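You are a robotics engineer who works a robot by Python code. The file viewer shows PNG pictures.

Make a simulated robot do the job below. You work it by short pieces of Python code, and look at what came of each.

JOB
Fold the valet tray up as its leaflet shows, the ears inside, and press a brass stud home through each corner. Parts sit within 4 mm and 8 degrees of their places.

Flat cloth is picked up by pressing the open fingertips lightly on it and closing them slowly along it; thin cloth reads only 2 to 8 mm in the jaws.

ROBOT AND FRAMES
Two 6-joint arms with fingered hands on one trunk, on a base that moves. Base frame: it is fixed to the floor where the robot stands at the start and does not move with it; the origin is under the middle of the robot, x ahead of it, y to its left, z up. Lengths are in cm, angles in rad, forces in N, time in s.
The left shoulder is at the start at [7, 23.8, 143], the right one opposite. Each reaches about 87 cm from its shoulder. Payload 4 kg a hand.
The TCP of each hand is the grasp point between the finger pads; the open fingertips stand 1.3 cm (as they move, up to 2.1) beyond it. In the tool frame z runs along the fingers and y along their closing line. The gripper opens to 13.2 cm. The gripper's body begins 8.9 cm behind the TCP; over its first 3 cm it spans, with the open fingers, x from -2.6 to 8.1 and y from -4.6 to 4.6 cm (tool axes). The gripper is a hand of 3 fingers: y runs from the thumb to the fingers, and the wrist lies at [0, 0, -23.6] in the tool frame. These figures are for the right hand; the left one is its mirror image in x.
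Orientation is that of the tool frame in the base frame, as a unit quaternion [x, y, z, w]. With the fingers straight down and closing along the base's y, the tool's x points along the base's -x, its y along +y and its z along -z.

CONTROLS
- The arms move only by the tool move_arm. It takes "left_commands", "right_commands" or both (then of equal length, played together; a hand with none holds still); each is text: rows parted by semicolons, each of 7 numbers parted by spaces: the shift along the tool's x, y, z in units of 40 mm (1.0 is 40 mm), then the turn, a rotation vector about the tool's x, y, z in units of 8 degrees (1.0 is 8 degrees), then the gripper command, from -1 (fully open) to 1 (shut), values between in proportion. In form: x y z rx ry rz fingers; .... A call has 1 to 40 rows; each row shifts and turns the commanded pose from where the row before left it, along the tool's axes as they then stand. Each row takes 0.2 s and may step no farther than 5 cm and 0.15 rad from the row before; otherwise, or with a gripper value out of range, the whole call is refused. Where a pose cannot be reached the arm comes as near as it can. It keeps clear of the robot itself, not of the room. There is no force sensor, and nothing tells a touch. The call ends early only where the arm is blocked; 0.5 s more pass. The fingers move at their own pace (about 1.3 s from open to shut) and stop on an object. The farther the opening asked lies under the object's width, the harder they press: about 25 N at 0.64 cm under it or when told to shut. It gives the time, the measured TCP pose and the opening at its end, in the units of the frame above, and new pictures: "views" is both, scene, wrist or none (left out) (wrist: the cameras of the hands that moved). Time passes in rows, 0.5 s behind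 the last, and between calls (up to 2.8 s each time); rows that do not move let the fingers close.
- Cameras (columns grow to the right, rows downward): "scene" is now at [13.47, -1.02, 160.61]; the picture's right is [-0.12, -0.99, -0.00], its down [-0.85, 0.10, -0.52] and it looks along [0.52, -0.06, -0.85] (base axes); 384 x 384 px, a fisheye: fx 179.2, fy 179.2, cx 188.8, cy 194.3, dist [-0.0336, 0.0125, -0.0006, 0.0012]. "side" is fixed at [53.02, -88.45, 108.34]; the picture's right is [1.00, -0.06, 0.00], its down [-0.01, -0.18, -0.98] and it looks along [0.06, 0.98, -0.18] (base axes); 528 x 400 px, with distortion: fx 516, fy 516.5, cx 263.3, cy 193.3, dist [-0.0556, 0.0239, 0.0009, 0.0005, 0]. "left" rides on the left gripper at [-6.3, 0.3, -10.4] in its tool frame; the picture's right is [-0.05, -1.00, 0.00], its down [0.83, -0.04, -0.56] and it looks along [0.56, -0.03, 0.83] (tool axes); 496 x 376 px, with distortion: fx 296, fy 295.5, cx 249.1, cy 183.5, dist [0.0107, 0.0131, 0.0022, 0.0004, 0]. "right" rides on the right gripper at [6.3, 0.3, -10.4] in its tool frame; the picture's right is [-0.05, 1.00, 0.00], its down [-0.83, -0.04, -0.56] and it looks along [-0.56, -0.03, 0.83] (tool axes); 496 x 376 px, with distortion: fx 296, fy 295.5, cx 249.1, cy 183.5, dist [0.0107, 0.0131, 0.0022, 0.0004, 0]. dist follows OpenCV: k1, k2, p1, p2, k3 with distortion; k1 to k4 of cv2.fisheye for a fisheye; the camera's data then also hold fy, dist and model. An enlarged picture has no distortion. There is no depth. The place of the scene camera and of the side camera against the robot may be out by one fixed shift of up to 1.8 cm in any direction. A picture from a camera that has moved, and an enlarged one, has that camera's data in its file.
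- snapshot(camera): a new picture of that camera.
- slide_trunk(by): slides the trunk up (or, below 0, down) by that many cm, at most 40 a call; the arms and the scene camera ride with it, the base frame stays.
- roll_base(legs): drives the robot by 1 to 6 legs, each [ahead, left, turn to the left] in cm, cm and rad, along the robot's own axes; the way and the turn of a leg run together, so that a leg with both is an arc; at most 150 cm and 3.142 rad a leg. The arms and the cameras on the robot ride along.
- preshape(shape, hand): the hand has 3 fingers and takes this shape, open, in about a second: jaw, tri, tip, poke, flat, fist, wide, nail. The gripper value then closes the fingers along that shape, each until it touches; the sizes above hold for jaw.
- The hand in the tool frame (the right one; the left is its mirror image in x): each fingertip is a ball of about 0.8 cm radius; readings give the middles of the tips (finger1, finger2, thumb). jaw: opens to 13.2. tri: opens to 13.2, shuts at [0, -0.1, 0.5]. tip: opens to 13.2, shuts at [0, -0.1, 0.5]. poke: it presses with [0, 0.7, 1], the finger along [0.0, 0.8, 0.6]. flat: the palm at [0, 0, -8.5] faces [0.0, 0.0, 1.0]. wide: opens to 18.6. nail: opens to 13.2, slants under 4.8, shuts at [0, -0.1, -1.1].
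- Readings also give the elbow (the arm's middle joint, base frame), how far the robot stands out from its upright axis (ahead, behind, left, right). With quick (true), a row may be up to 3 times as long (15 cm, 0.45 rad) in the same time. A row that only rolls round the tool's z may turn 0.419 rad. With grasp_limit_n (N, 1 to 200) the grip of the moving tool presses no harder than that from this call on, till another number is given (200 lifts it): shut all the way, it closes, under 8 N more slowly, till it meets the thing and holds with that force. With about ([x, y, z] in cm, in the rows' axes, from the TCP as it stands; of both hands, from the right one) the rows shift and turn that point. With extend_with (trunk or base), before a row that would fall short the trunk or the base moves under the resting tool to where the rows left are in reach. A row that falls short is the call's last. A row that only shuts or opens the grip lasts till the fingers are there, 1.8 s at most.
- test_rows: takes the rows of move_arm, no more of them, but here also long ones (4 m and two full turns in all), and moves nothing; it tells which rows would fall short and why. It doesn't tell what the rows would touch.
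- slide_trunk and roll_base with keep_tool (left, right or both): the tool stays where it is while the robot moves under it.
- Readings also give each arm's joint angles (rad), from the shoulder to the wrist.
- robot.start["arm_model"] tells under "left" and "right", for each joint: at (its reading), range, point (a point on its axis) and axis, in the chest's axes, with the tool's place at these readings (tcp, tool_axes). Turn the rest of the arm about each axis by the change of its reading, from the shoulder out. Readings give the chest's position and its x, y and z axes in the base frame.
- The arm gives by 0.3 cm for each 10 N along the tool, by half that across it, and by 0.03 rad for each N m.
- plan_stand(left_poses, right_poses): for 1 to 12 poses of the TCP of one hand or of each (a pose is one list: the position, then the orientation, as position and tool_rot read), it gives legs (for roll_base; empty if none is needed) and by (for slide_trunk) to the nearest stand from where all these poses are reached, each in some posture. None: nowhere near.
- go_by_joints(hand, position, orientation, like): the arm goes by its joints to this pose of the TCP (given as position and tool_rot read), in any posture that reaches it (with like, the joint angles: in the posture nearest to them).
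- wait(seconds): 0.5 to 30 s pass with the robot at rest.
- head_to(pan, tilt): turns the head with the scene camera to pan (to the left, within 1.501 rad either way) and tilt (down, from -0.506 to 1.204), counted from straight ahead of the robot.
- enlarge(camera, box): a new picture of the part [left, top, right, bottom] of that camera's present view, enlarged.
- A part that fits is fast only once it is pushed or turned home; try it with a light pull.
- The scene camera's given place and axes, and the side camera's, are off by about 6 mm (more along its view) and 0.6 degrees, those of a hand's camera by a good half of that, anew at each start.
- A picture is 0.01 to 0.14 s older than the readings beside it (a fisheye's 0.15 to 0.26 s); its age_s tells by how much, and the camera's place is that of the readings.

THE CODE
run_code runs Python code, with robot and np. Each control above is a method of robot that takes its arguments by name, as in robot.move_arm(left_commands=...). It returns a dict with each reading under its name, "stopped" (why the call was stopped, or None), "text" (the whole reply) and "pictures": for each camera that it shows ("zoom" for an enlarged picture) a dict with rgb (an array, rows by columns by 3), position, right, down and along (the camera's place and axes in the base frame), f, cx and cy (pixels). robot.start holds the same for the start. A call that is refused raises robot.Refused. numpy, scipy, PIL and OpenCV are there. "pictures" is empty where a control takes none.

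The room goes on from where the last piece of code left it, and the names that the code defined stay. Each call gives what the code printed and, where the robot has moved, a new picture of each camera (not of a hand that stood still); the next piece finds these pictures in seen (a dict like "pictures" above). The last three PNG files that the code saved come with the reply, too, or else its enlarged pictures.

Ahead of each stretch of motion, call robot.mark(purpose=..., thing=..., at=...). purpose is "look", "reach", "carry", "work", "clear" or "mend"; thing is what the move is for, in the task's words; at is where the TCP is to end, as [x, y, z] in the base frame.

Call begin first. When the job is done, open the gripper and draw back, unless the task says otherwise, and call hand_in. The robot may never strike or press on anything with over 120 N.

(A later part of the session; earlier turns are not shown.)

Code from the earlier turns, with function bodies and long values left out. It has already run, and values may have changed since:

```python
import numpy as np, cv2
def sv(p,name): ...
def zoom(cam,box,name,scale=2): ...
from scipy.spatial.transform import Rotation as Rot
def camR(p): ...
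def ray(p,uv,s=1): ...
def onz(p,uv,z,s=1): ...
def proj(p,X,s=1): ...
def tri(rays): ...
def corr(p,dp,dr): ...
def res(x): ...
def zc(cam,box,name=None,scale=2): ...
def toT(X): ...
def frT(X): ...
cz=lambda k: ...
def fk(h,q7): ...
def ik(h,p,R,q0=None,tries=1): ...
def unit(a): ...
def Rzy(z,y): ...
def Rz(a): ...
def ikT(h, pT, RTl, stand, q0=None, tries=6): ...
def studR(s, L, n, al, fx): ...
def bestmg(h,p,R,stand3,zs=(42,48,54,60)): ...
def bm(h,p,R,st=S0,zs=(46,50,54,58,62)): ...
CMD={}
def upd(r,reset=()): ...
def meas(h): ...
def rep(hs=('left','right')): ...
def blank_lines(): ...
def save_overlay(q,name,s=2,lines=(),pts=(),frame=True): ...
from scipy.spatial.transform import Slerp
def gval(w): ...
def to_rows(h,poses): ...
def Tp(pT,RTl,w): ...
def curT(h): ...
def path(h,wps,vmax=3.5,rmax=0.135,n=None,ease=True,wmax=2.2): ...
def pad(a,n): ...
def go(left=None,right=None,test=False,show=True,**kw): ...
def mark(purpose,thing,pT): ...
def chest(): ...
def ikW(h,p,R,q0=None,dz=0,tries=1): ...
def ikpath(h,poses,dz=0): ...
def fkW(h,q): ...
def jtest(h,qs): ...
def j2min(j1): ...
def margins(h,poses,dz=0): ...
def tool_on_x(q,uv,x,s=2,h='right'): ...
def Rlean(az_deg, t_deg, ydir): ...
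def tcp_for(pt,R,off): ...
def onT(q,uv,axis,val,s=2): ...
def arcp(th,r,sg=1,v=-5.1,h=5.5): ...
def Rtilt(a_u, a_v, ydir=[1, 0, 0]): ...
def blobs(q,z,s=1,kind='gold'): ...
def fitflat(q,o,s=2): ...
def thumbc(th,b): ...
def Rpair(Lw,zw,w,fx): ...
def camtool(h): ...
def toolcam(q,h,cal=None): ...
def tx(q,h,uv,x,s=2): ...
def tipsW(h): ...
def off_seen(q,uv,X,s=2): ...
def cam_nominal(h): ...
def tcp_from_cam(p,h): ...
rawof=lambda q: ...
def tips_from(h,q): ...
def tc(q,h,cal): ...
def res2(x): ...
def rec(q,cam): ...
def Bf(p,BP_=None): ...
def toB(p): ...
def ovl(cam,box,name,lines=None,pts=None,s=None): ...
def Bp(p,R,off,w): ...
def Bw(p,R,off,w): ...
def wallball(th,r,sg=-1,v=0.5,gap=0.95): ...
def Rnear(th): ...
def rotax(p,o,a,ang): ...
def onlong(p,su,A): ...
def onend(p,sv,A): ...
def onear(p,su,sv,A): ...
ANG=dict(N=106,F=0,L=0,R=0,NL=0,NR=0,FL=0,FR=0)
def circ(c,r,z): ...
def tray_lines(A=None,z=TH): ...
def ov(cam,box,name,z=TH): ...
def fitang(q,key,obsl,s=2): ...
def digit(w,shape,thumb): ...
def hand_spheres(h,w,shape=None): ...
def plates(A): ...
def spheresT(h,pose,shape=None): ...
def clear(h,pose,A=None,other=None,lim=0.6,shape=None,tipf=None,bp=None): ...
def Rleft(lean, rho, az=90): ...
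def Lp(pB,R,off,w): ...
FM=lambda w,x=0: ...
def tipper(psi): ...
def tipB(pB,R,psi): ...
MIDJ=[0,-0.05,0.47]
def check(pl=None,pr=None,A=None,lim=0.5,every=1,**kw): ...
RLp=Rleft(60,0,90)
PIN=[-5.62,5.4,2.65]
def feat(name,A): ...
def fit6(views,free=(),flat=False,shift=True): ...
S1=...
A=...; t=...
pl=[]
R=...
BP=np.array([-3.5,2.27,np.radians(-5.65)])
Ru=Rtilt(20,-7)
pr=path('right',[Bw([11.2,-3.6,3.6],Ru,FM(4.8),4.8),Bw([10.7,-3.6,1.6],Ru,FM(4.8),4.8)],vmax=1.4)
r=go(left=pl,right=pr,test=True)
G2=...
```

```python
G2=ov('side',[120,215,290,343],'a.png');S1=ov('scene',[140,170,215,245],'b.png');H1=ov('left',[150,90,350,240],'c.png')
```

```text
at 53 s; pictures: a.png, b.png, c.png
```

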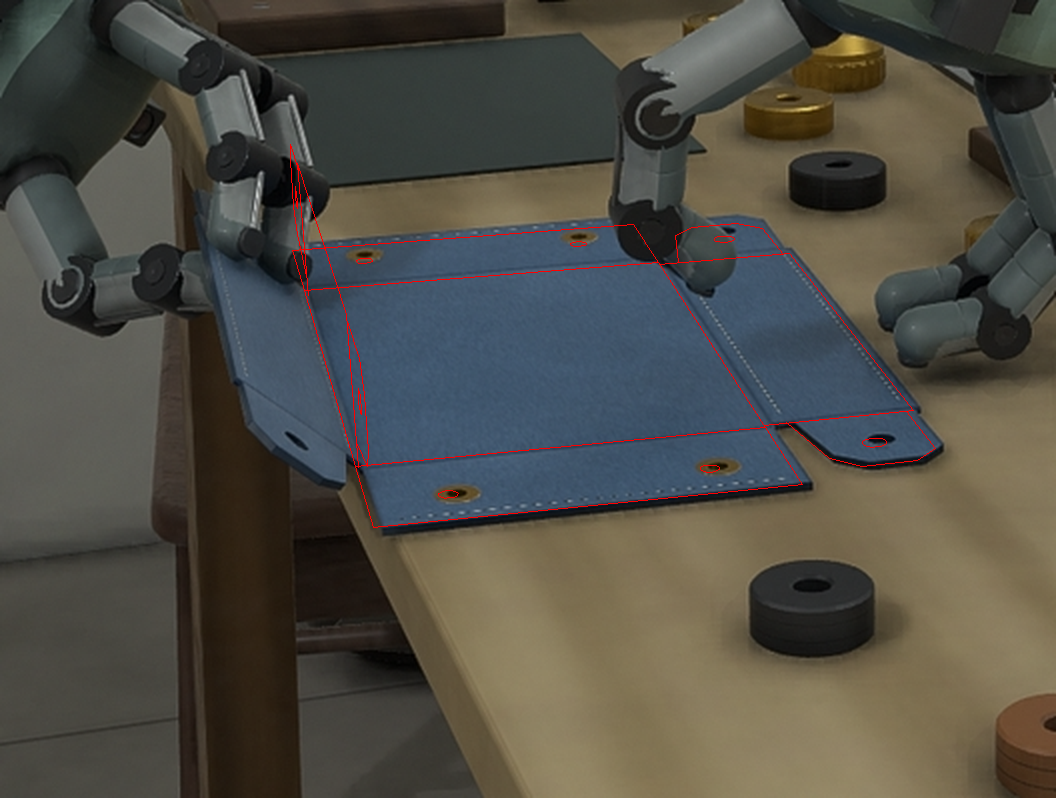

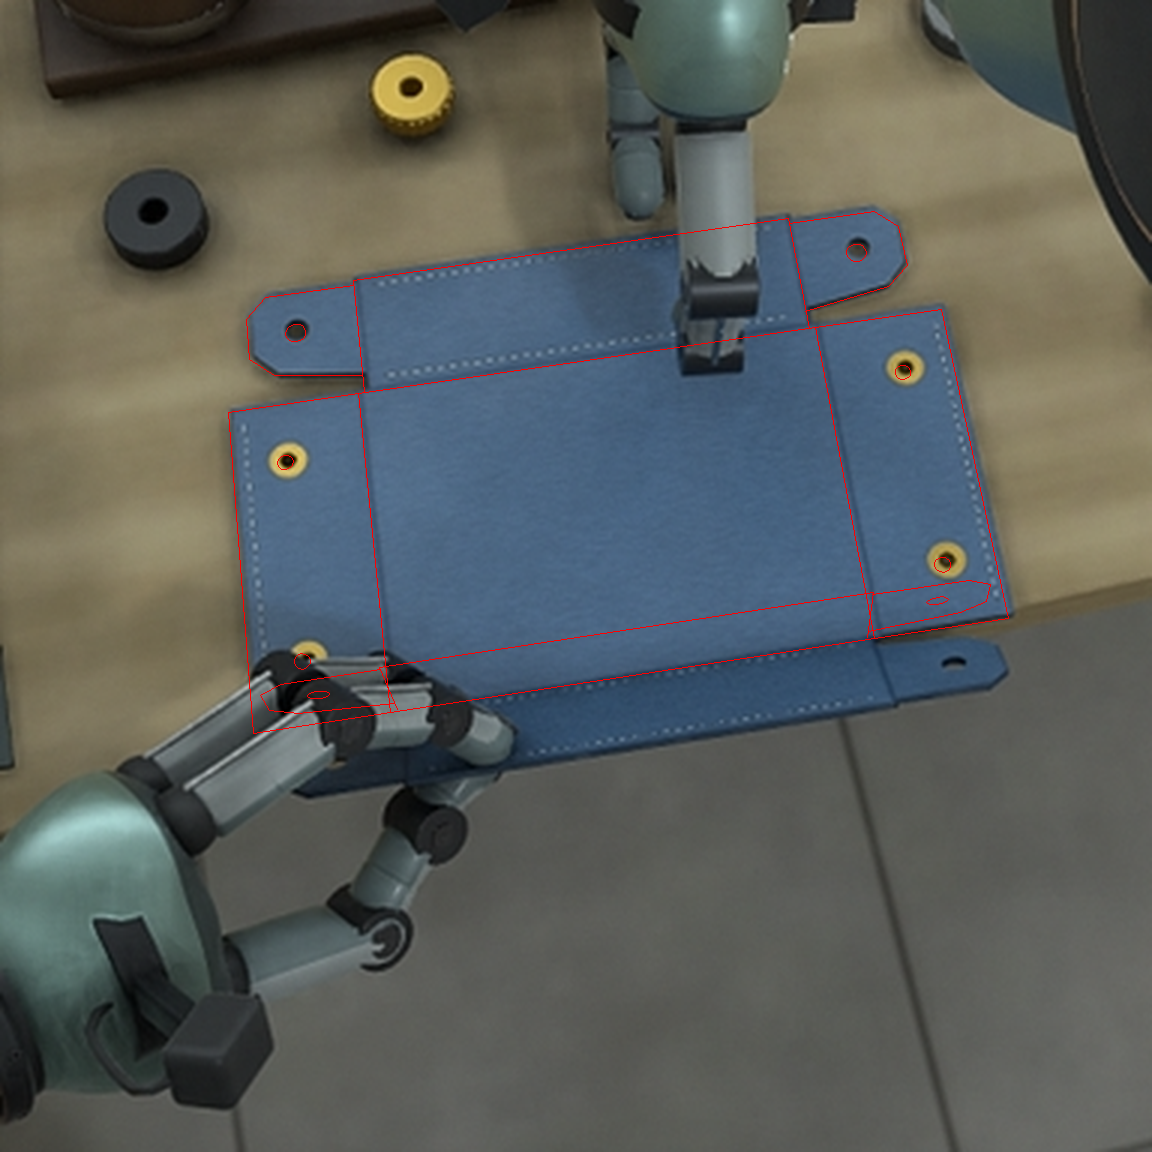

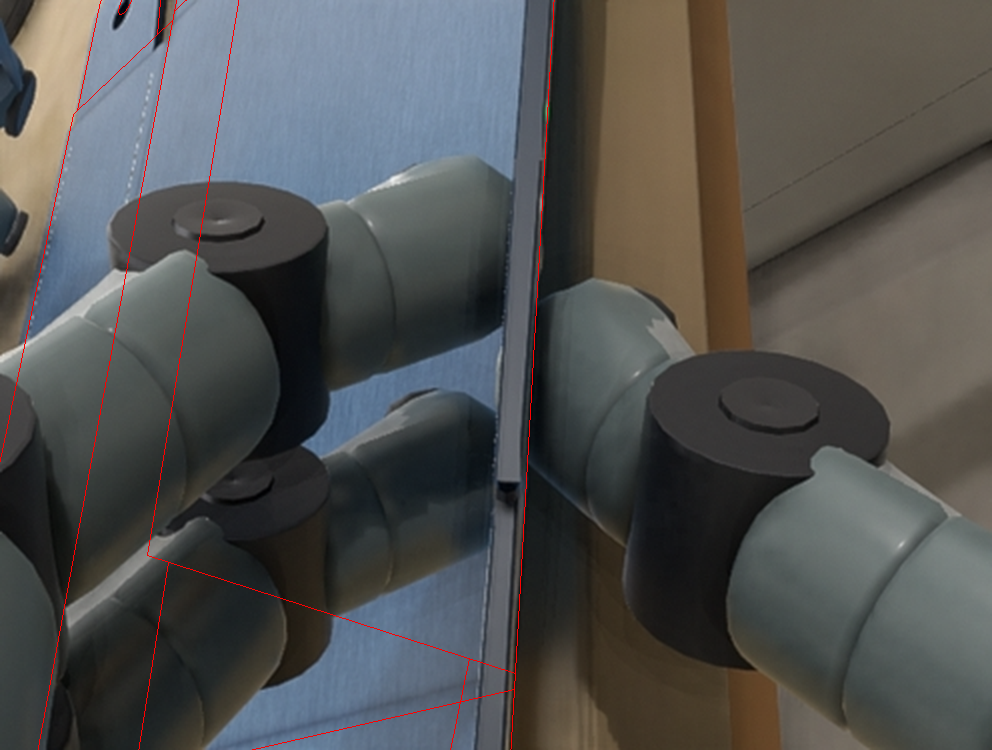

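```python
A,R,t,x=fit6([(G2,2,dict(gNR=(459,493),gFR=(718,466),gNL=(365,255),gFL=(579,237),eNR=(382,527),eFR=(812,483),hFR=(881,439),lNR=(237,378),lFR=(920,408),hNR=(296,440)),.03),
(S1,3,dict(gFL=(288,460),gFR=(905,368),gNR=(947,559),hFL=(296,329),hFR=(858,247),eFL=(231,409),eFR=(944,305),eNR=(1012,616),lFL=(355,276),hNR=(953,662)),.2)],('N',))
for n in['bNLo','bNRo']: print(n,R@feat(n,A)+t)
BP=x[:3].copy();ANG['N']=A['N']
p0,R0,_=curT('left');pinch0=p0.copy();Rpinch0=R0.copy();BPflat=BP.copy()
hm=Bf([-5.5,0,0]);edge_u=-9.39+0.029*hm[1]
dyaw=np.radians(-1.66)-BP[2];du=(edge_u-3.0)-hm[0];print(hm,dyaw,du)
def lpose(s,dz): 
    Q=Rz(dyaw*s);return Tp(Q@(p0-hm)+hm+[du*s,0,dz],Q@R0,0)
pl=[lpose(s,dz) for s,dz in[(.1,.15),(.3,.15),(.55,.1),(.8,-.15),(.95,-.45),(1,-.6)]]
BPn=np.r_[(hm+[du,0,0]+Rz(BP[2]+dyaw)@[5.5,0,0])[:2],BP[2]+dyaw];print(BPn)
print(margins('left',pl),clear('left',pl[-1]))
BP=BPn
def seesaw(psi): return lambda c:rotax(c,np.array([-2.5,0,0]),[0,1,0],psi)
Ru=Rtilt(20,-13)
pr=path('right',[Bw([10.9,-4.2,1.65],Ru,FM(4.8),4.8)],n=6)
print(margins('right',pr),margins('right',[Bp([8.2,-4.2,1.55],Ru,FM(4.8),4.8)]),clear('right',pr[-1],ANG,tipf=seesaw(14)),clear('right',Bp([8.2,-4.2,1.55],Ru,FM(4.8),4.8),ANG,tipf=seesaw(14)))
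r=go(left=pl,right=pr,test=True)
```

```text
t [-3.37  2.21  0.13] yaw -5.19 tilts [ 0.58 -0.19] {'N': 40.3} shifts [ 0.    0.    0.   -0.07 -0.09 -0.03] max px 2.9
bNLo [-8.17 10.18  0.18]
bNRo [-9.53 -4.76  0.03]
[-8.85  2.71  0.  ] 0.061528881117320966 -3.46241666641286
[-6.81  2.55 -0.03]
{'err': np.float64(0.0), 'j2': np.float64(0.078), 'lim': [0.82, 0.33, 1.12, 1.45, 0.93, 1.62], 'step': np.float64(0.04), 'qend': [-0.33, -0.07, 1.39, 1.42, -1.02, -1.38]} {}
{'err': np.float64(1.22), 'j2': np.float64(0.154), 'lim': [1.99, 0.24, 0.0, 2.65, 0.6, 2.78], 'step': np.float64(0.15), 'qend': [0.96, -0.14, 0.03, 0.21, -1.36, 0.11]} {'err': np.float64(0.0), 'j2': np.float64(0.045), 'lim': [1.64, 0.24, 0.88, 2.73, 0.29, 2.83], 'step': 0, 'qend': [0.49, -0.16, 0.91, 0.13, -1.72, 0.17]} {'table': [(0.26, 'f- nail'), (0.57, 'f- tip')], 'base': [(0.59, 'th nail')], 'wallF': [(0.59, 'th nail')]} {'table': [(0.16, 'f- nail'), (0.47, 'f- tip'), (0.51, 'f- dip')], 'wallF': [(0.09, 'f+ tip'), (0.18, 'f+ dist'), (0.54, 'f- tip')]}
6 rows: every row is in reach
left fingertips at the last pose, as now bent (base frame): [[35.1, 1.8, 80.5], [36.2, 3.5, 79.1], [34.7, 2.5, 78.8]]
right fingertips at the last pose, as now bent (base frame): [[55.2, -0.5, 79.9], [55.6, -2.8, 79.4], [49.6, -3.3, 82.0]]
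at 53 s; pictures: scene, side
```

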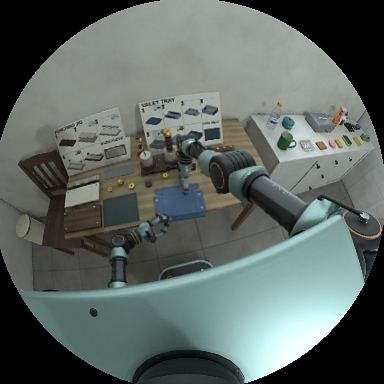

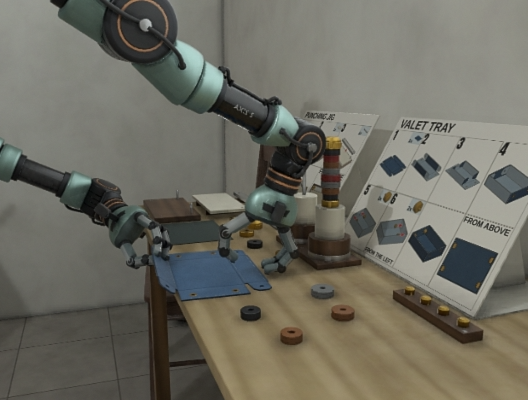

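```python
pr=path('right',[Bw([11.3,-4.2,2.2],Ru,FM(4.8),4.8)],n=6)
r=go(left=pl,right=pr,test=True)
if 'fall short' not in r['text']:
    mark('mend','valet tray',toT(pl[-1][0]));go(left=pl,right=pr)
    G2=ov('side',[100,205,290,348],'a.png');S1=ov('scene',[140,175,215,250],'b.png')
```

```text
6 rows: every row is in reach
left fingertips at the last pose, as now bent (base frame): [[35.1, 1.8, 80.5], [36.2, 3.5, 79.1], [34.7, 2.5, 78.8]]
right fingertips at the last pose, as now bent (base frame): [[55.6, -0.4, 80.4], [56.0, -2.7, 79.9], [49.9, -3.2, 82.5]]
left T [-14.19   8.51   1.6 ] err [-0.24 -0.08  0.23] rot err deg [ 0.03 -0.01  0.11] w 0.0 tips [[-1.2, 0.61, 0.49], [1.13, 0.56, 0.48], [0.0, -0.85, 0.22]] q [-0.347, -0.075, 0.0, 1.414, 1.41, -1.021, -1.379]
right T [ 0.96 -1.65  2.2 ] err [-0.08 -0.01 -0.1 ] rot err deg [-0.38  0.13  0.03] w 4.85 tips [[1.19, 3.19, -1.1], [-1.16, 3.16, -1.09], [-0.08, -3.34, -1.21]] q [0.62, -0.15, 0.0, 0.723, 0.145, -1.662, 0.171]
t 54.9 chest [2.12, -8.15, 135.95] base [1.97, -8.2, 0.303]
at 55 s; pictures: scene, right, left, side, a.png, b.png
```

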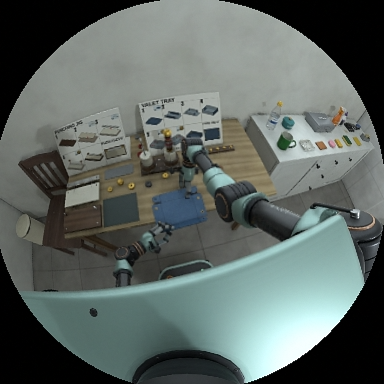

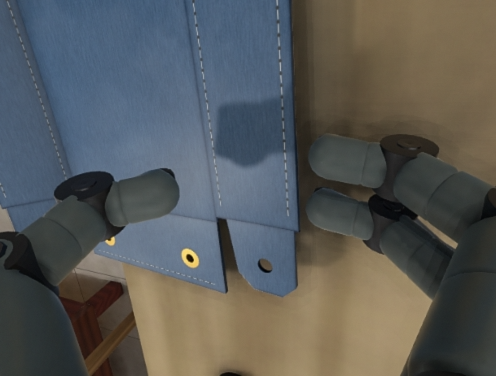

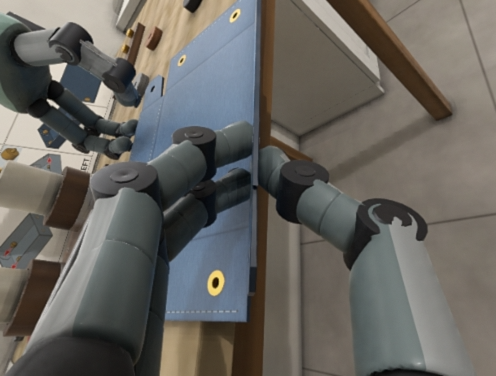

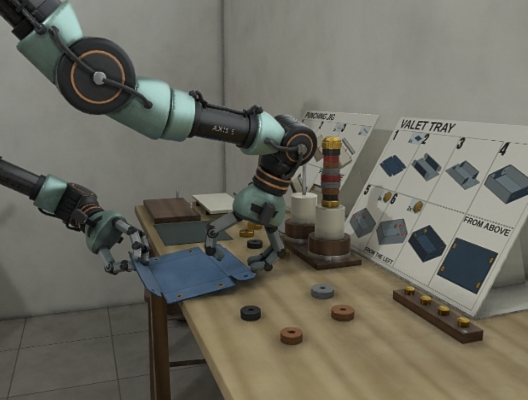

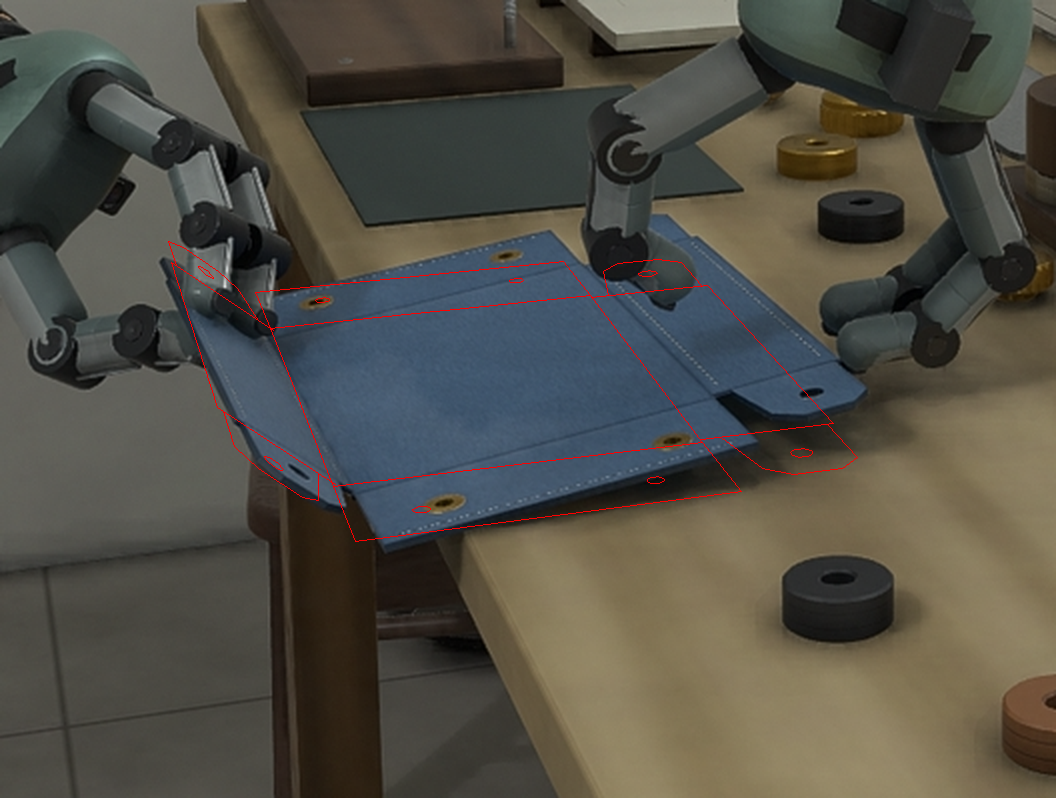

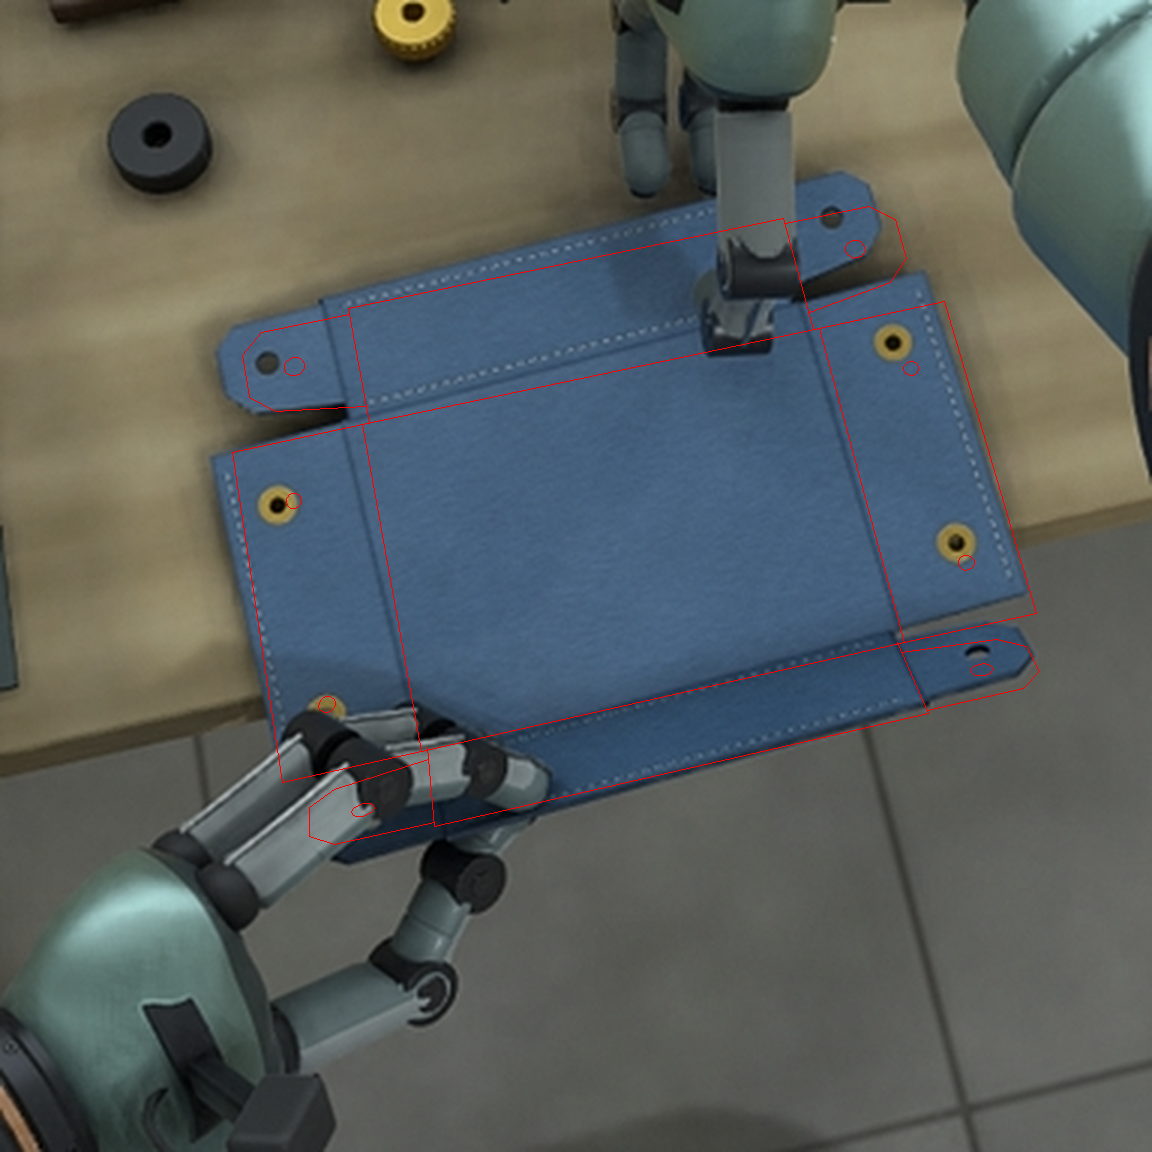

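```python
A,R,t,x=fit6([(G2,2,dict(gNR=(444,503),gFR=(672,441),gNL=(316,302),gFL=(506,256),eNR=(384,545),eFR=(757,439),eFL=(551,231),hFR=(811,392),lNR=(237,420),lFR=(837,359),hNR=(298,472)),.03),
(S1,3,dict(gFL=(277,505),gFR=(893,342),gNR=(956,542),hFL=(267,362),hFR=(831,217),eFL=(212,457),eFR=(921,273),eNR=(1026,593),lFL=(321,300),hNR=(977,653)),.2)],('N','F'))
for n in['lFLo','lFRo','bFLo','bFRo','bNLo','bNRo']: print(n,R@feat(n,A)+t)
print(toT(tipsW('right')))
```

```text
t [-6.56  2.97  0.37] yaw 1.05 tilts [-0.49 -7.82] {'N': 46.0, 'F': -0.2} shifts [-0.    0.    0.    0.02 -0.12 -0.13] max px 2.5
lFLo [ 2.92 10.45  1.62]
lFRo [ 3.18 -4.15  1.74]
bFLo [-1.25 10.57  1.06]
bFRo [-0.98 -4.43  1.19]
bNLo [-12.14  10.36  -0.44]
bNRo [-11.88  -4.63  -0.31]
[[ 4.44 -0.83  2.35]
 [ 4.17 -3.12  1.87]
 [-1.78 -1.91  4.44]]
at 55 s; pictures: none, as the robot has not moved
```

```python
BP=x[:3].copy()
p0,R0,_=curT('left')
pl=[Tp(p0+[0,0,-z],R0,0) for z in(0.18,0.35)]
RuT=curT('right')[1]
pr=[Tp(tcp_for(p,RuT,FM(4.8)),RuT,4.8) for p in([4.4,-1.9,2.0],[4.4,-1.9,1.7],[4.3,-1.9,1.58],[3.8,-1.9,1.56],[3.0,-1.9,1.56],[2.2,-1.9,1.56],[1.7,-1.9,1.56])]
print(margins('right',pr))
r=go(left=pl,right=pr,test=True)
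if 'fall short' not in r['text']:
    mark('reach','far long wall of the valet tray',toT(pr[-1][0]));go(left=pl,right=pr)
    G2=ov('side',[100,205,290,348],'a.png')
```

```text
{'err': np.float64(0.0), 'j2': np.float64(0.054), 'lim': [1.66, 0.24, 0.61, 2.7, 0.3, 2.83], 'step': np.float64(0.08), 'qend': [0.51, -0.16, 0.88, 0.13, -1.7, 0.17]}
7 rows: every row is in reach
left fingertips at the last pose, as now bent (base frame): [[35.1, 1.8, 80.1], [36.3, 3.5, 78.8], [34.7, 2.5, 78.4]]
right fingertips at the last pose, as now bent (base frame): [[53.0, -1.1, 79.8], [53.5, -3.4, 79.3], [47.4, -3.9, 81.9]]
left T [-14.37   8.52   1.18] err [-0.41 -0.06  0.16] rot err deg [ 0.03 -0.01  0.11] w 0.0 tips [[-1.2, 0.61, 0.49], [1.13, 0.56, 0.48], [0.0, -0.85, 0.22]] q [-0.344, -0.075, 0.0, 1.398, 1.415, -1.021, -1.391]
right T [-1.73 -1.52  1.67] err [-0.11  0.04  0.01] rot err deg [-0.38  0.13  0.03] w 4.85 tips [[1.19, 3.19, -1.1], [-1.16, 3.16, -1.09], [-0.08, -3.34, -1.21]] q [0.494, -0.164, 0.0, 0.906, 0.122, -1.719, 0.173]
t 56.7 chest [2.07, -8.17, 135.95] base [1.97, -8.2, 0.303]
at 57 s; pictures: scene, right, left, side, a.png
```

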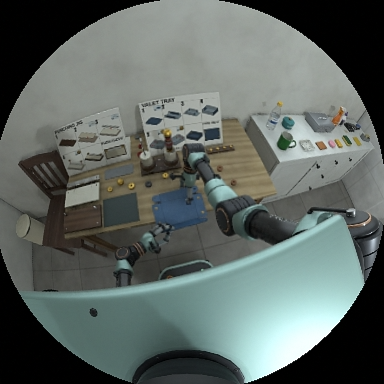

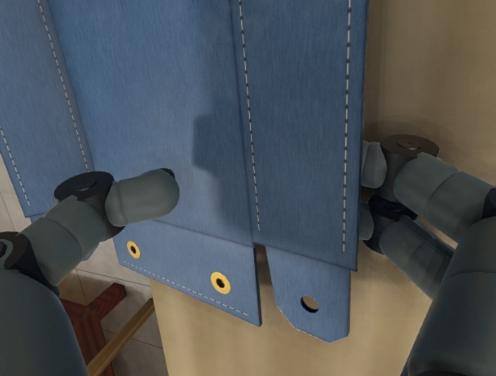

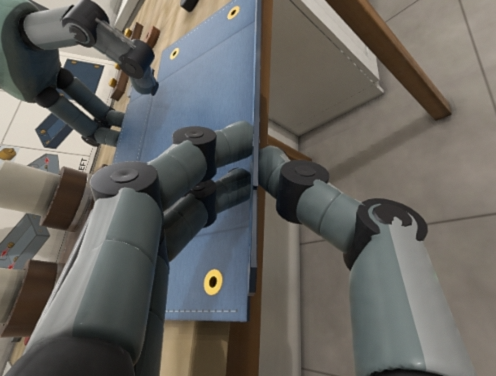

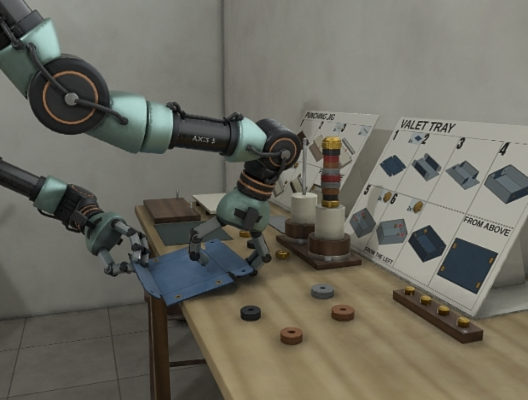

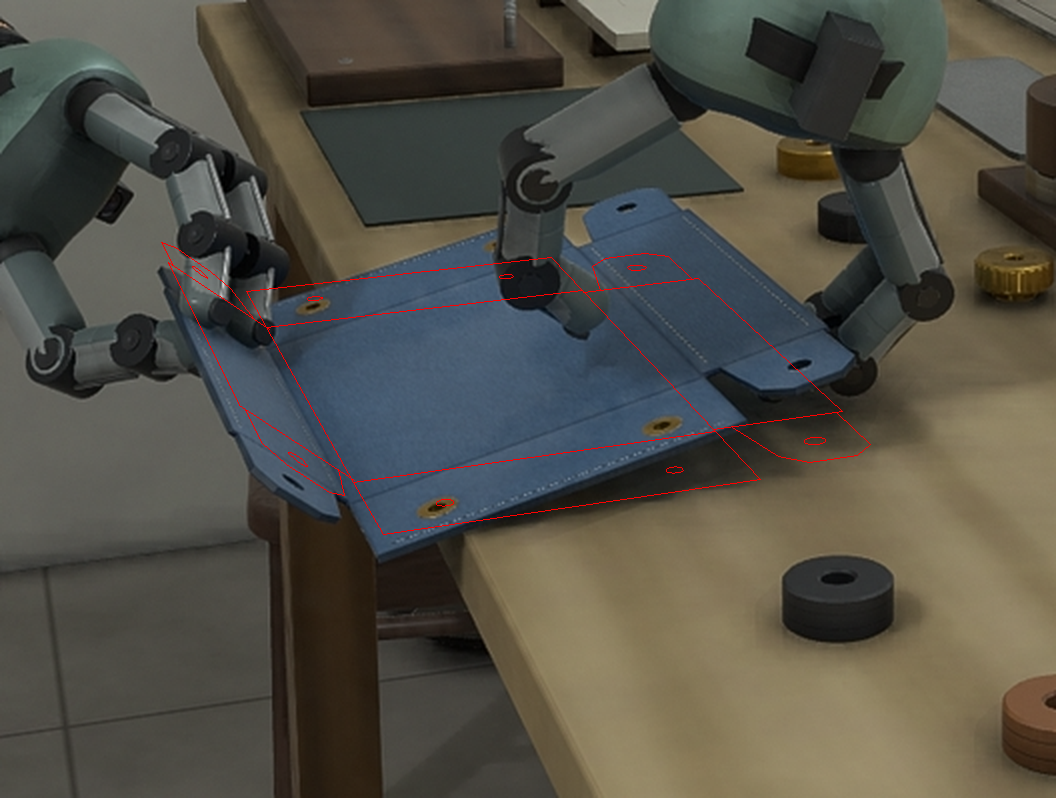

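```python
A,R,t,x=fit6([(G2,2,dict(gNR=(437,507),gFR=(663,426),gNL=(312,306),eNR=(378,555),eFR=(745,417),hFR=(799,365),hFL=(626,207),lNR=(233,431),hNR=(293,482),lFL=(688,209)),.01)],('N',))
h0=R@np.array([-5.5,0,0])+t;print(h0)
p0,R0,_=curT('left');yaw=x[2];ax=Rz(yaw)@[0,1,0]
h1=np.array([-7.6,h0[1],0.08])
pl=[];pr=[]
f0=np.array([1.7,-1.9,1.56]);R1=Rz(yaw)@Rtilt(15,-13);sl=Slerp([0,1],Rot.from_matrix([RuT,R1]))
for s,sz,sa in [(.03,.45,.06),(.14,.9,.17),(.3,1.15,.31),(.48,1.15,.46),(.66,1.1,.61),(.82,1.05,.76),(.95,1,.9),(1,1,1)]:
    h=h0+(h1-h0)*np.array([s,s,sz]);Q=Rot.from_rotvec(ax*np.radians(48*sa)).as_matrix();pl.append(Tp(Q@(p0-h0)+h,Q@R0,0))
    Rr=sl(s).as_matrix();pr.append(Tp(tcp_for(f0+[(h1[0]-h0[0]+0.1)*s,0,0],Rr,FM(4.8)),Rr,4.8))
check(pl,pr,None,lim=0.2)
r=go(left=pl,right=pr,test=True)
if 'fall short' not in r['text']:
    mark('carry','valet tray',toT(pl[-1][0]));go(left=pl,right=pr)
    BP=np.array([h1[0]+5.5,h1[1]+0.1,yaw]);ANG['N']=88
    G2=ov('side',[130,205,310,341],'a.png')
```

```text
t [-6.72  3.    0.56] yaw 0.71 tilts [ -0.55 -13.1 ] {'N': 51.0} shifts [-0. -0. -0.] max px 2.1
[-12.08   2.93  -0.69]
0 right {'table': (0.17, 'f- nail')}
1 right {'table': (0.17, 'f- nail')}
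2 right {'table': (0.17, 'f- nail')}
3 right {'table': (0.17, 'f- nail')}
4 right {'table': (0.17, 'f- nail')}
5 right {'table': (0.17, 'f- nail')}
6 right {'table': (0.17, 'f- nail')}
7 right {'table': (0.17, 'f- nail')}
L {'err': np.float64(0.0), 'j2': np.float64(0.075), 'lim': [0.83, 0.33, 1.06, 1.49, 0.64, 1.71], 'step': np.float64(0.19), 'qend': [0.04, -0.06, 1.25, 1.0, -1.37, -0.28]}
R {'err': np.float64(0.0), 'j2': np.float64(0.056), 'lim': [1.67, 0.24, 0.59, 2.73, 0.31, 2.83], 'step': np.float64(0.04), 'qend': [0.67, -0.15, 0.63, 0.14, -1.54, 0.11]}
8 rows: every row is in reach
left fingertips at the last pose, as now bent (base frame): [[41.9, 4.0, 81.5], [41.6, 5.2, 79.5], [40.4, 4.3, 80.5]]
right fingertips at the last pose, as now bent (base frame): [[57.3, 0.3, 79.8], [57.9, -2.0, 79.3], [51.7, -2.8, 81.4]]
left T [-7.78  8.51  2.78] err [-0.17 -0.1   0.22] rot err deg [0.17 0.03 0.24] w 0.0 tips [[-1.15, 0.52, 0.44], [1.13, 0.56, 0.48], [0.0, -0.85, 0.22]] q [0.009, -0.07, 0.0, 1.304, 0.99, -1.377, -0.26]
right T [ 2.71 -1.67  1.3 ] err [-0.25  0.03 -0.07] rot err deg [-0.3   0.22 -0.04] w 4.85 tips [[1.19, 3.19, -1.1], [-1.16, 3.16, -1.09], [-0.08, -3.34, -1.21]] q [0.639, -0.154, 0.0, 0.681, 0.124, -1.562, 0.117]
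t 59.2 chest [2.15, -8.15, 135.95] base [1.97, -8.2, 0.303]
at 59 s; pictures: scene, right, left, side, a.png
```

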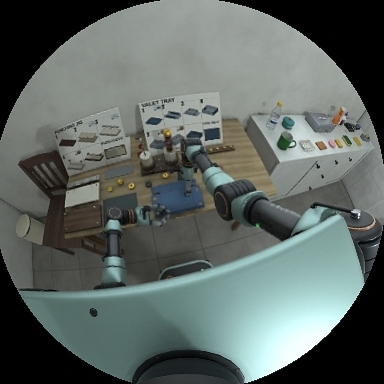

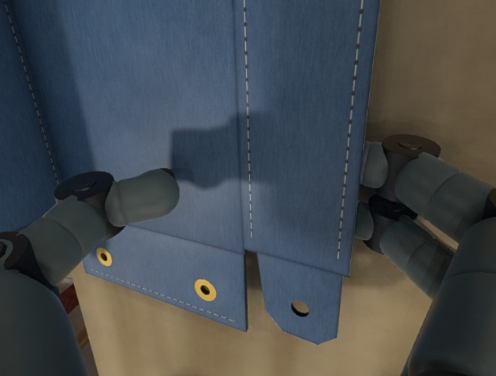

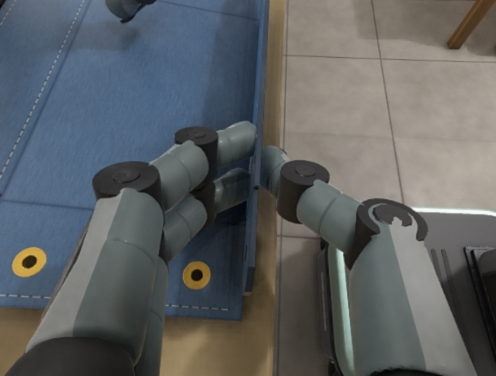

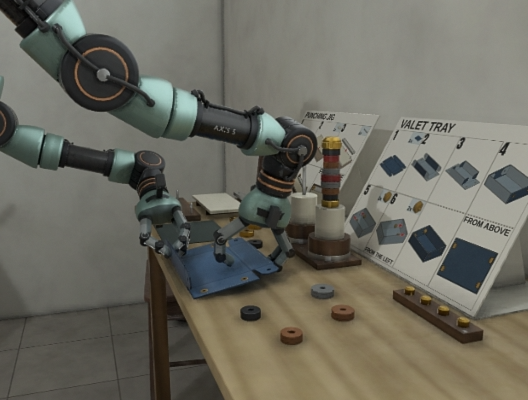

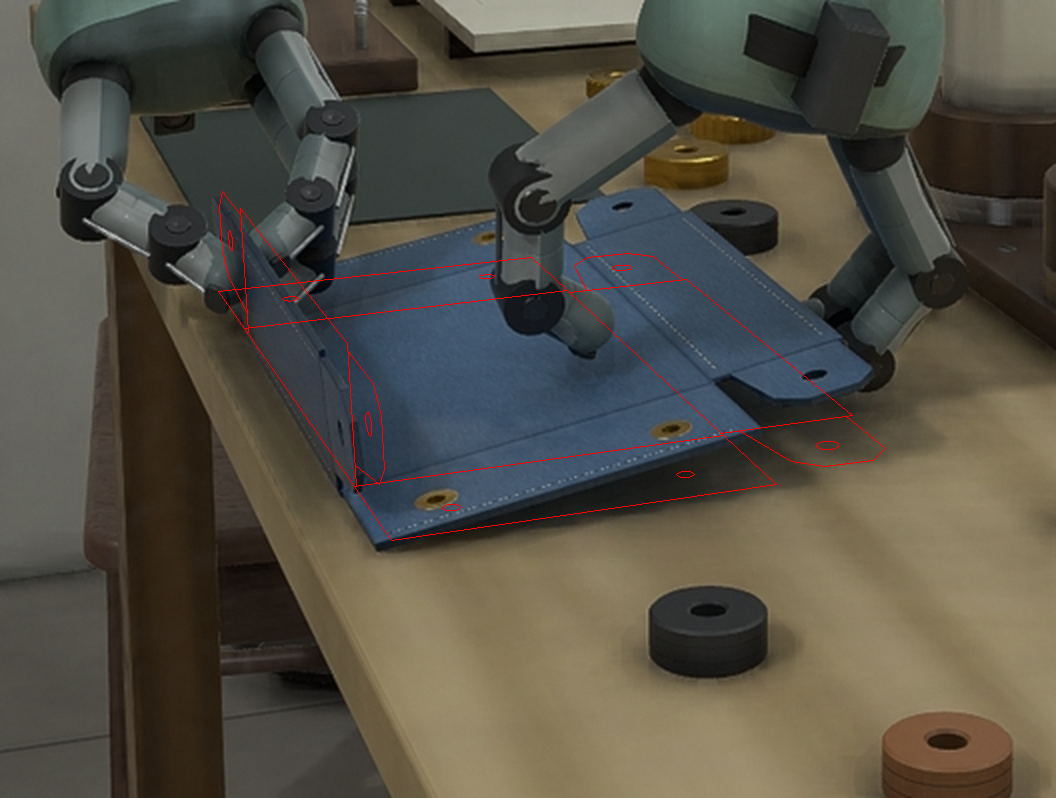

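```python
S1=ov('scene',[140,165,215,240],'b.png')
A,R,t,x=fit6([(G2,2,dict(gNR=(436,499),gFR=(670,429),eNR=(377,544),eFR=(760,426),hFR=(815,375),hFL=(622,206),lNR=(325,350),hNRo=(340,433),lFL=(686,211),lFR=(842,338)),.01)],('N','F'))
for n in['lFLo','lFRo','bFLo','bFRo','bNLo','bNRo']: print(n,R@feat(n,A)+t)
print(toT(tipsW('right')),toT(tipsW('left')))
```

```text
t [-2.28  2.82  0.92] yaw -0.8 tilts [ -0.1  -10.37] {'N': 93.4, 'F': -0.9} shifts [ 0.  0. -0.] max px 1.5
lFLo [7.37 9.98 2.59]
lFRo [ 7.17 -4.62  2.62]
bFLo [ 3.23 10.24  1.9 ]
bFRo [ 3.02 -4.76  1.93]
bNLo [-7.59 10.39 -0.08]
bNRo [-7.8  -4.61 -0.05]
[[ 6.13 -0.72  1.75]
 [ 5.98 -3.01  1.25]
 [-0.21 -2.04  3.3 ]] [[-7.29  7.55  3.57]
 [-7.15  8.69  1.6 ]
 [-8.62  8.3   2.62]]
at 59 s; pictures: b.png
```

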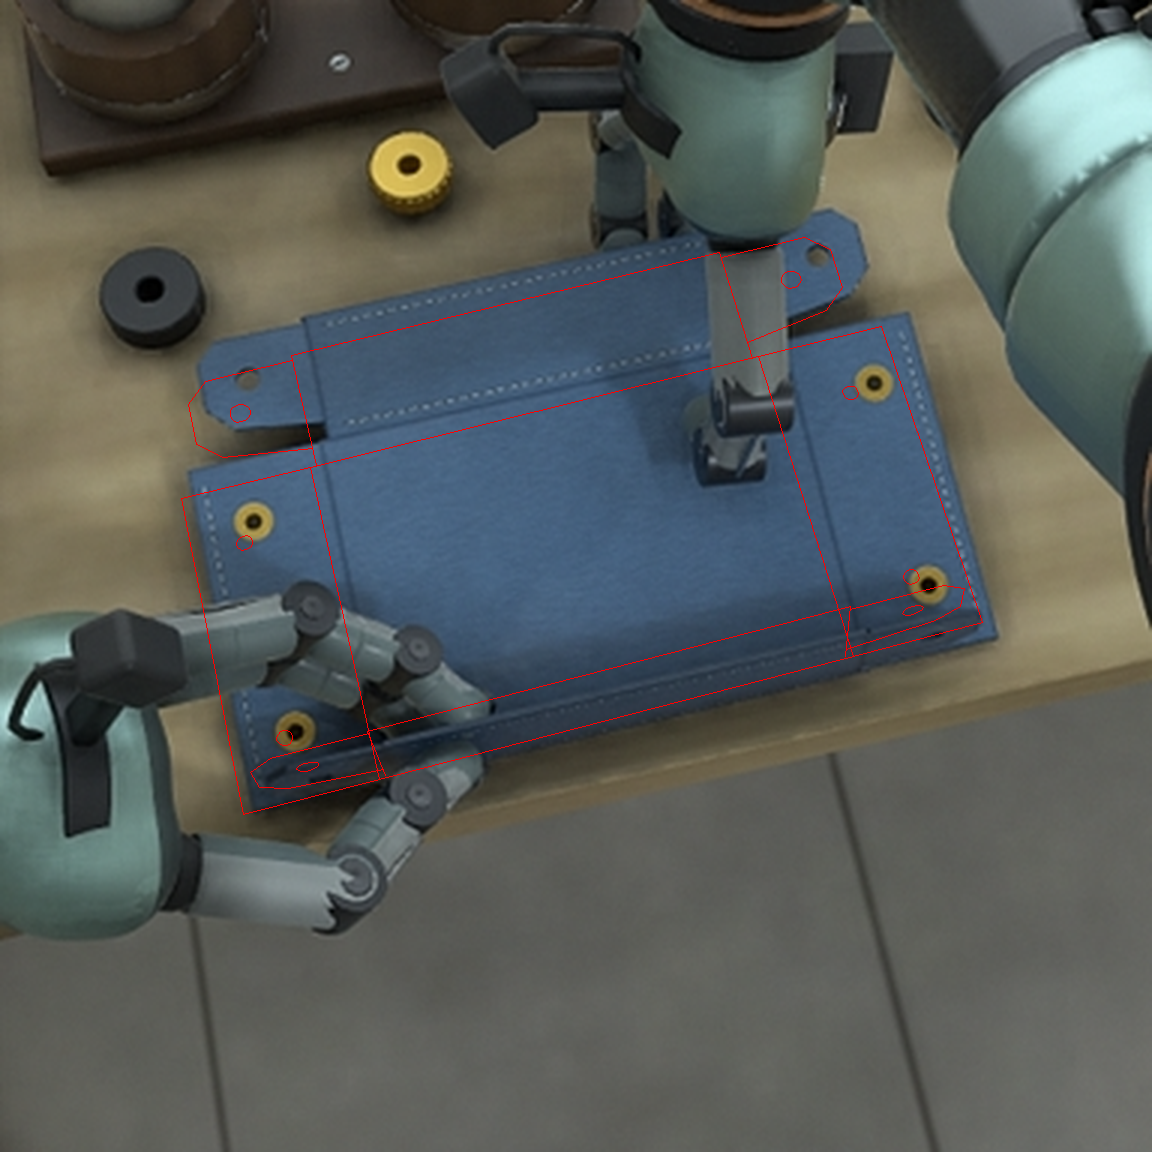

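```python
BP=np.array([-2.2,2.82,np.radians(-0.8)]);ANG.update(N=70,F=0)
p0,R0,_=curT('left');RH=Rleft(57,0,89)
LF=lambda w:[1.2,w/2+0.78,0.47]
pl=[Tp(p0,R0,1.6),Tp(p0+[0.3,-0.1,0.4],R0,2.8)]
pl+=[Lp(p,RH,LF(w),w) for p,w in[([-2.6,5.0,2.3],4.0),([-1.7,4.3,2.4],4.8),([-1.3,4.0,2.1],5),([-1.3,3.9,1.6],5),([-1.3,3.9,1.1],5),([-1.3,3.9,0.75],5),([-1.3,3.9,0.55],5)]]
FU=lambda w:[1.2,w/2+0.76,-1.07]
def rfar(a):
    w=float(np.interp(a,[60,130],[4.8,2.4]));return Bp(wallball(a,3.3,1,-3.5),Rtilt(np.interp(a,[45,128],[15,2]),np.interp(a,[45,128],[-13,-20])),FU(w),w)
print(toT(tipsW('right'))[0],Bf(wallball(46,3.3,1,-3.5)))
angs=(50,57,66,76,87,98,109,119,126)
pr=[CMD['right']]*8+[rfar(a) for a in angs]
check(pl,None,None,lim=0.3)
for a,ps in zip(angs,pr[8:]): print(a,clear('right',ps,dict(ANG,F=a),pl[-1],.3),clear('left',pl[-1],dict(ANG,F=a),None,.3).keys())
print(margins('right',pr))
r=go(left=pl,right=pr,test=True)
```

```text
[ 6.13 -0.72  1.75] [ 6.23 -0.8   1.82]
6 left {'table': (0.17, 'f+ nail')}
7 left {'table': (-0.18, 'f+ nail')}
8 left {'table': (-0.38, 'f+ nail')}
L {'err': np.float64(0.0), 'j2': np.float64(0.032), 'lim': [1.19, 0.28, 1.12, 1.86, 0.56, 2.73], 'step': np.float64(0.09), 'qend': [0.12, -0.11, 1.16, 0.9, -1.39, -0.24]}
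50 {'wallF': [(0.07, 'f+ tip')]} dict_keys(['table', 'base'])
57 {'wallF': [(0.07, 'f+ tip'), (0.27, 'f- tip')]} dict_keys(['table', 'base'])
66 {'wallF': [(0.07, 'f+ tip'), (0.2, 'f- tip')]} dict_keys(['table', 'base'])
76 {'wallF': [(0.07, 'f+ tip'), (0.11, 'f- tip')]} dict_keys(['table', 'base'])
87 {'wallF': [(-0.0, 'f- tip'), (0.06, 'f+ tip'), (0.14, 'f- nail')]} dict_keys(['table', 'base'])
98 {'wallF': [(-0.12, 'f- tip'), (-0.11, 'f- nail'), (0.06, 'f+ nail')]} dict_keys(['table', 'base'])
109 {'wallF': [(-0.25, 'f- tip'), (-0.11, 'f- nail'), (-0.06, 'f+ nail')]} dict_keys(['table', 'base'])
119 {'wallF': [(-0.37, 'f- tip'), (-0.11, 'f+ nail'), (0.02, 'f- nail')]} dict_keys(['table', 'base'])
126 {'wallF': [(-0.45, 'f- tip'), (-0.11, 'f+ nail'), (-0.09, 'f- nail')]} dict_keys(['table', 'base'])
{'err': np.float64(0.0), 'j2': np.float64(0.01), 'lim': [1.43, 0.25, 0.6, 2.65, 0.4, 2.87], 'step': np.float64(0.09), 'qend': [0.28, -0.14, 1.25, 0.21, -1.55, 0.06]}
17 rows: every row is in reach
left fingertips at the last pose, as now bent (base frame): [[43.3, 2.2, 80.7], [43.0, 3.5, 78.7], [41.8, 2.6, 79.8]]
right fingertips at the last pose, as now bent (base frame): [[54.3, -0.7, 81.3], [54.9, -2.9, 80.5], [48.4, -3.7, 81.3]]
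at 59 s; pictures: scene, side
```

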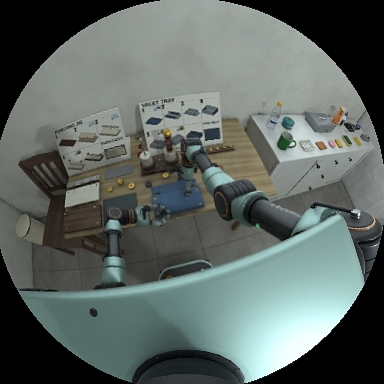

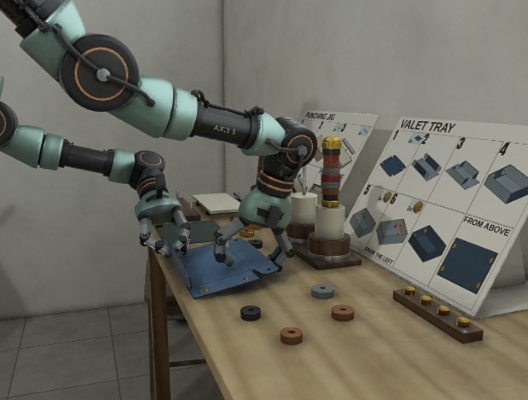

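```python
mark('work','far long wall of the valet tray',toT(pl[-1][0]));go(left=pl)
ANG.update(F=46,N=65);G2=ov('side',[140,215,310,343],'a.png')
```

```text
left T [-6.89  6.29  2.58] err [-0.16 -0.25  0.77] rot err deg [-0.74 -1.12  0.11] w 5.02 tips [[-1.16, 3.32, 0.41], [1.16, 3.12, 0.46], [-0.01, -3.43, 0.42]] q [0.087, -0.12, 0.0, 1.213, 0.906, -1.398, -0.234]
t 62.3 chest [2.07, -8.18, 135.97] base [1.97, -8.2, 0.303]
at 62 s; pictures: scene, left, side, a.png
```

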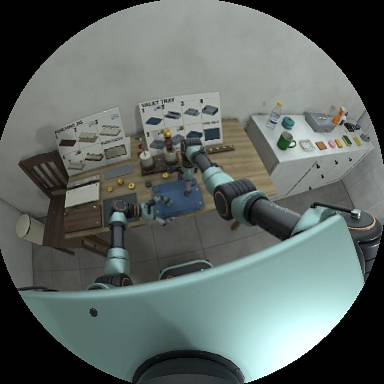

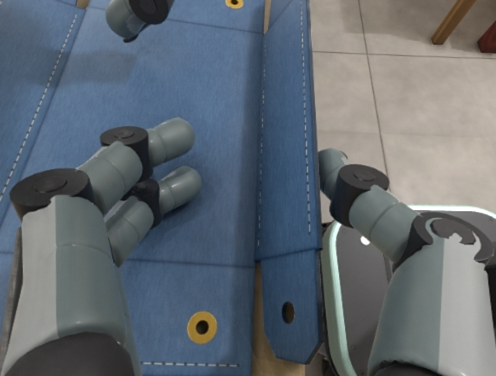

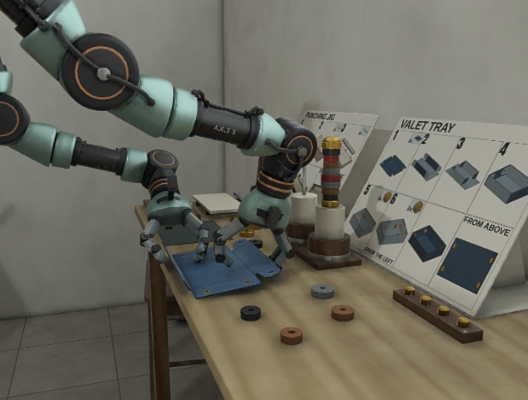

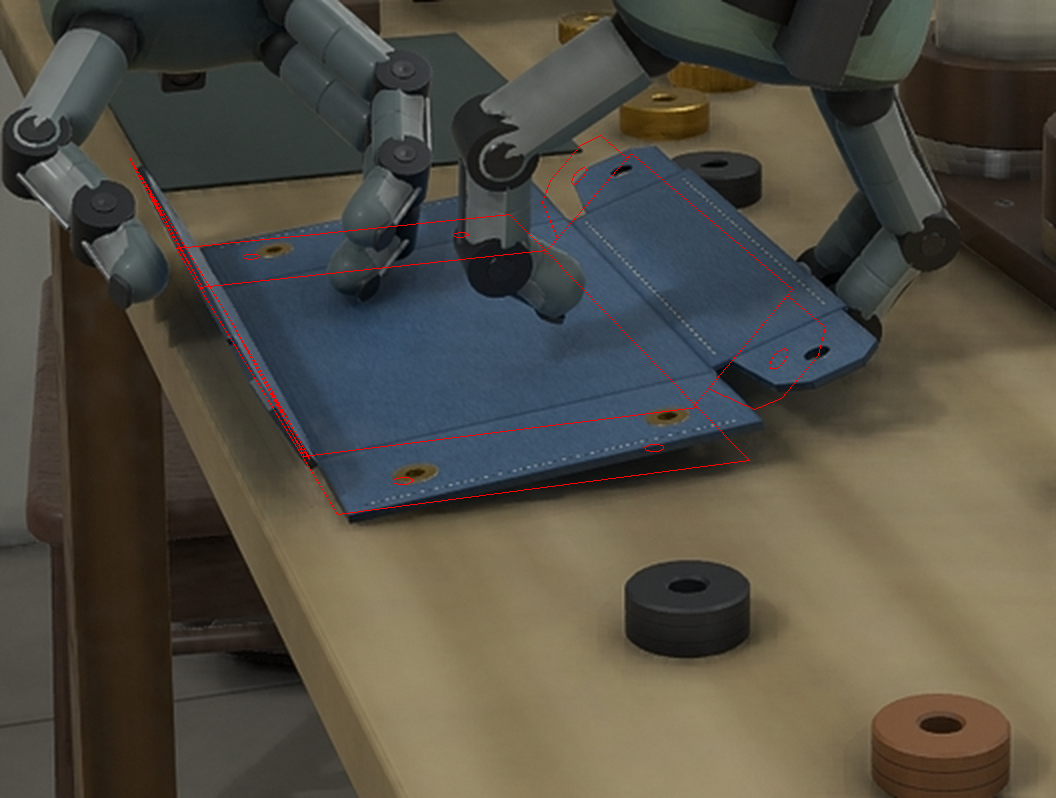

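```python
ANG.update(F=15)
A,R,t,x=fit6([(G2,2,dict(gNR=(415,473),gFR=(667,415),gNL=(274,250),eNR=(351,517),eFR=(762,421),hFR=(817,353),hFL=(622,171),lNR=(232,337),lFL=(688,169),lFR=(848,305)),.01)],('N','F'))
for n in['lFLo','lFRo','bFLo','bFRo','bNLo','bNRo']: print(n,R@feat(n,A)+t)
print(toT(tipsW('right')),toT(tipsW('left')))
H1=zc('right',[200,60,496,285],'b.png');G3=zc('side',[245,245,305,290],'c.png')
```

```text
t [-1.7   2.55  0.59] yaw -1.94 tilts [-0.09 -6.44] {'N': 64.5, 'F': 11.2} shifts [ 0. -0.  0.] max px 1.4
lFLo [8.03 9.53 2.47]
lFRo [ 7.53 -5.06  2.49]
bFLo [4.01 9.86 1.19]
bFRo [ 3.51 -5.13  1.21]
bNLo [-6.91 10.23 -0.04]
bNRo [-7.42 -4.76 -0.02]
[[ 6.28 -0.61  1.5 ]
 [ 5.95 -2.92  1.15]
 [-0.23 -1.94  3.22]] [[ -3.6    5.27   3.41]
 [ -3.74   6.47   1.42]
 [-10.32   5.98   2.3 ]]
at 62 s; pictures: b.png, c.png
```

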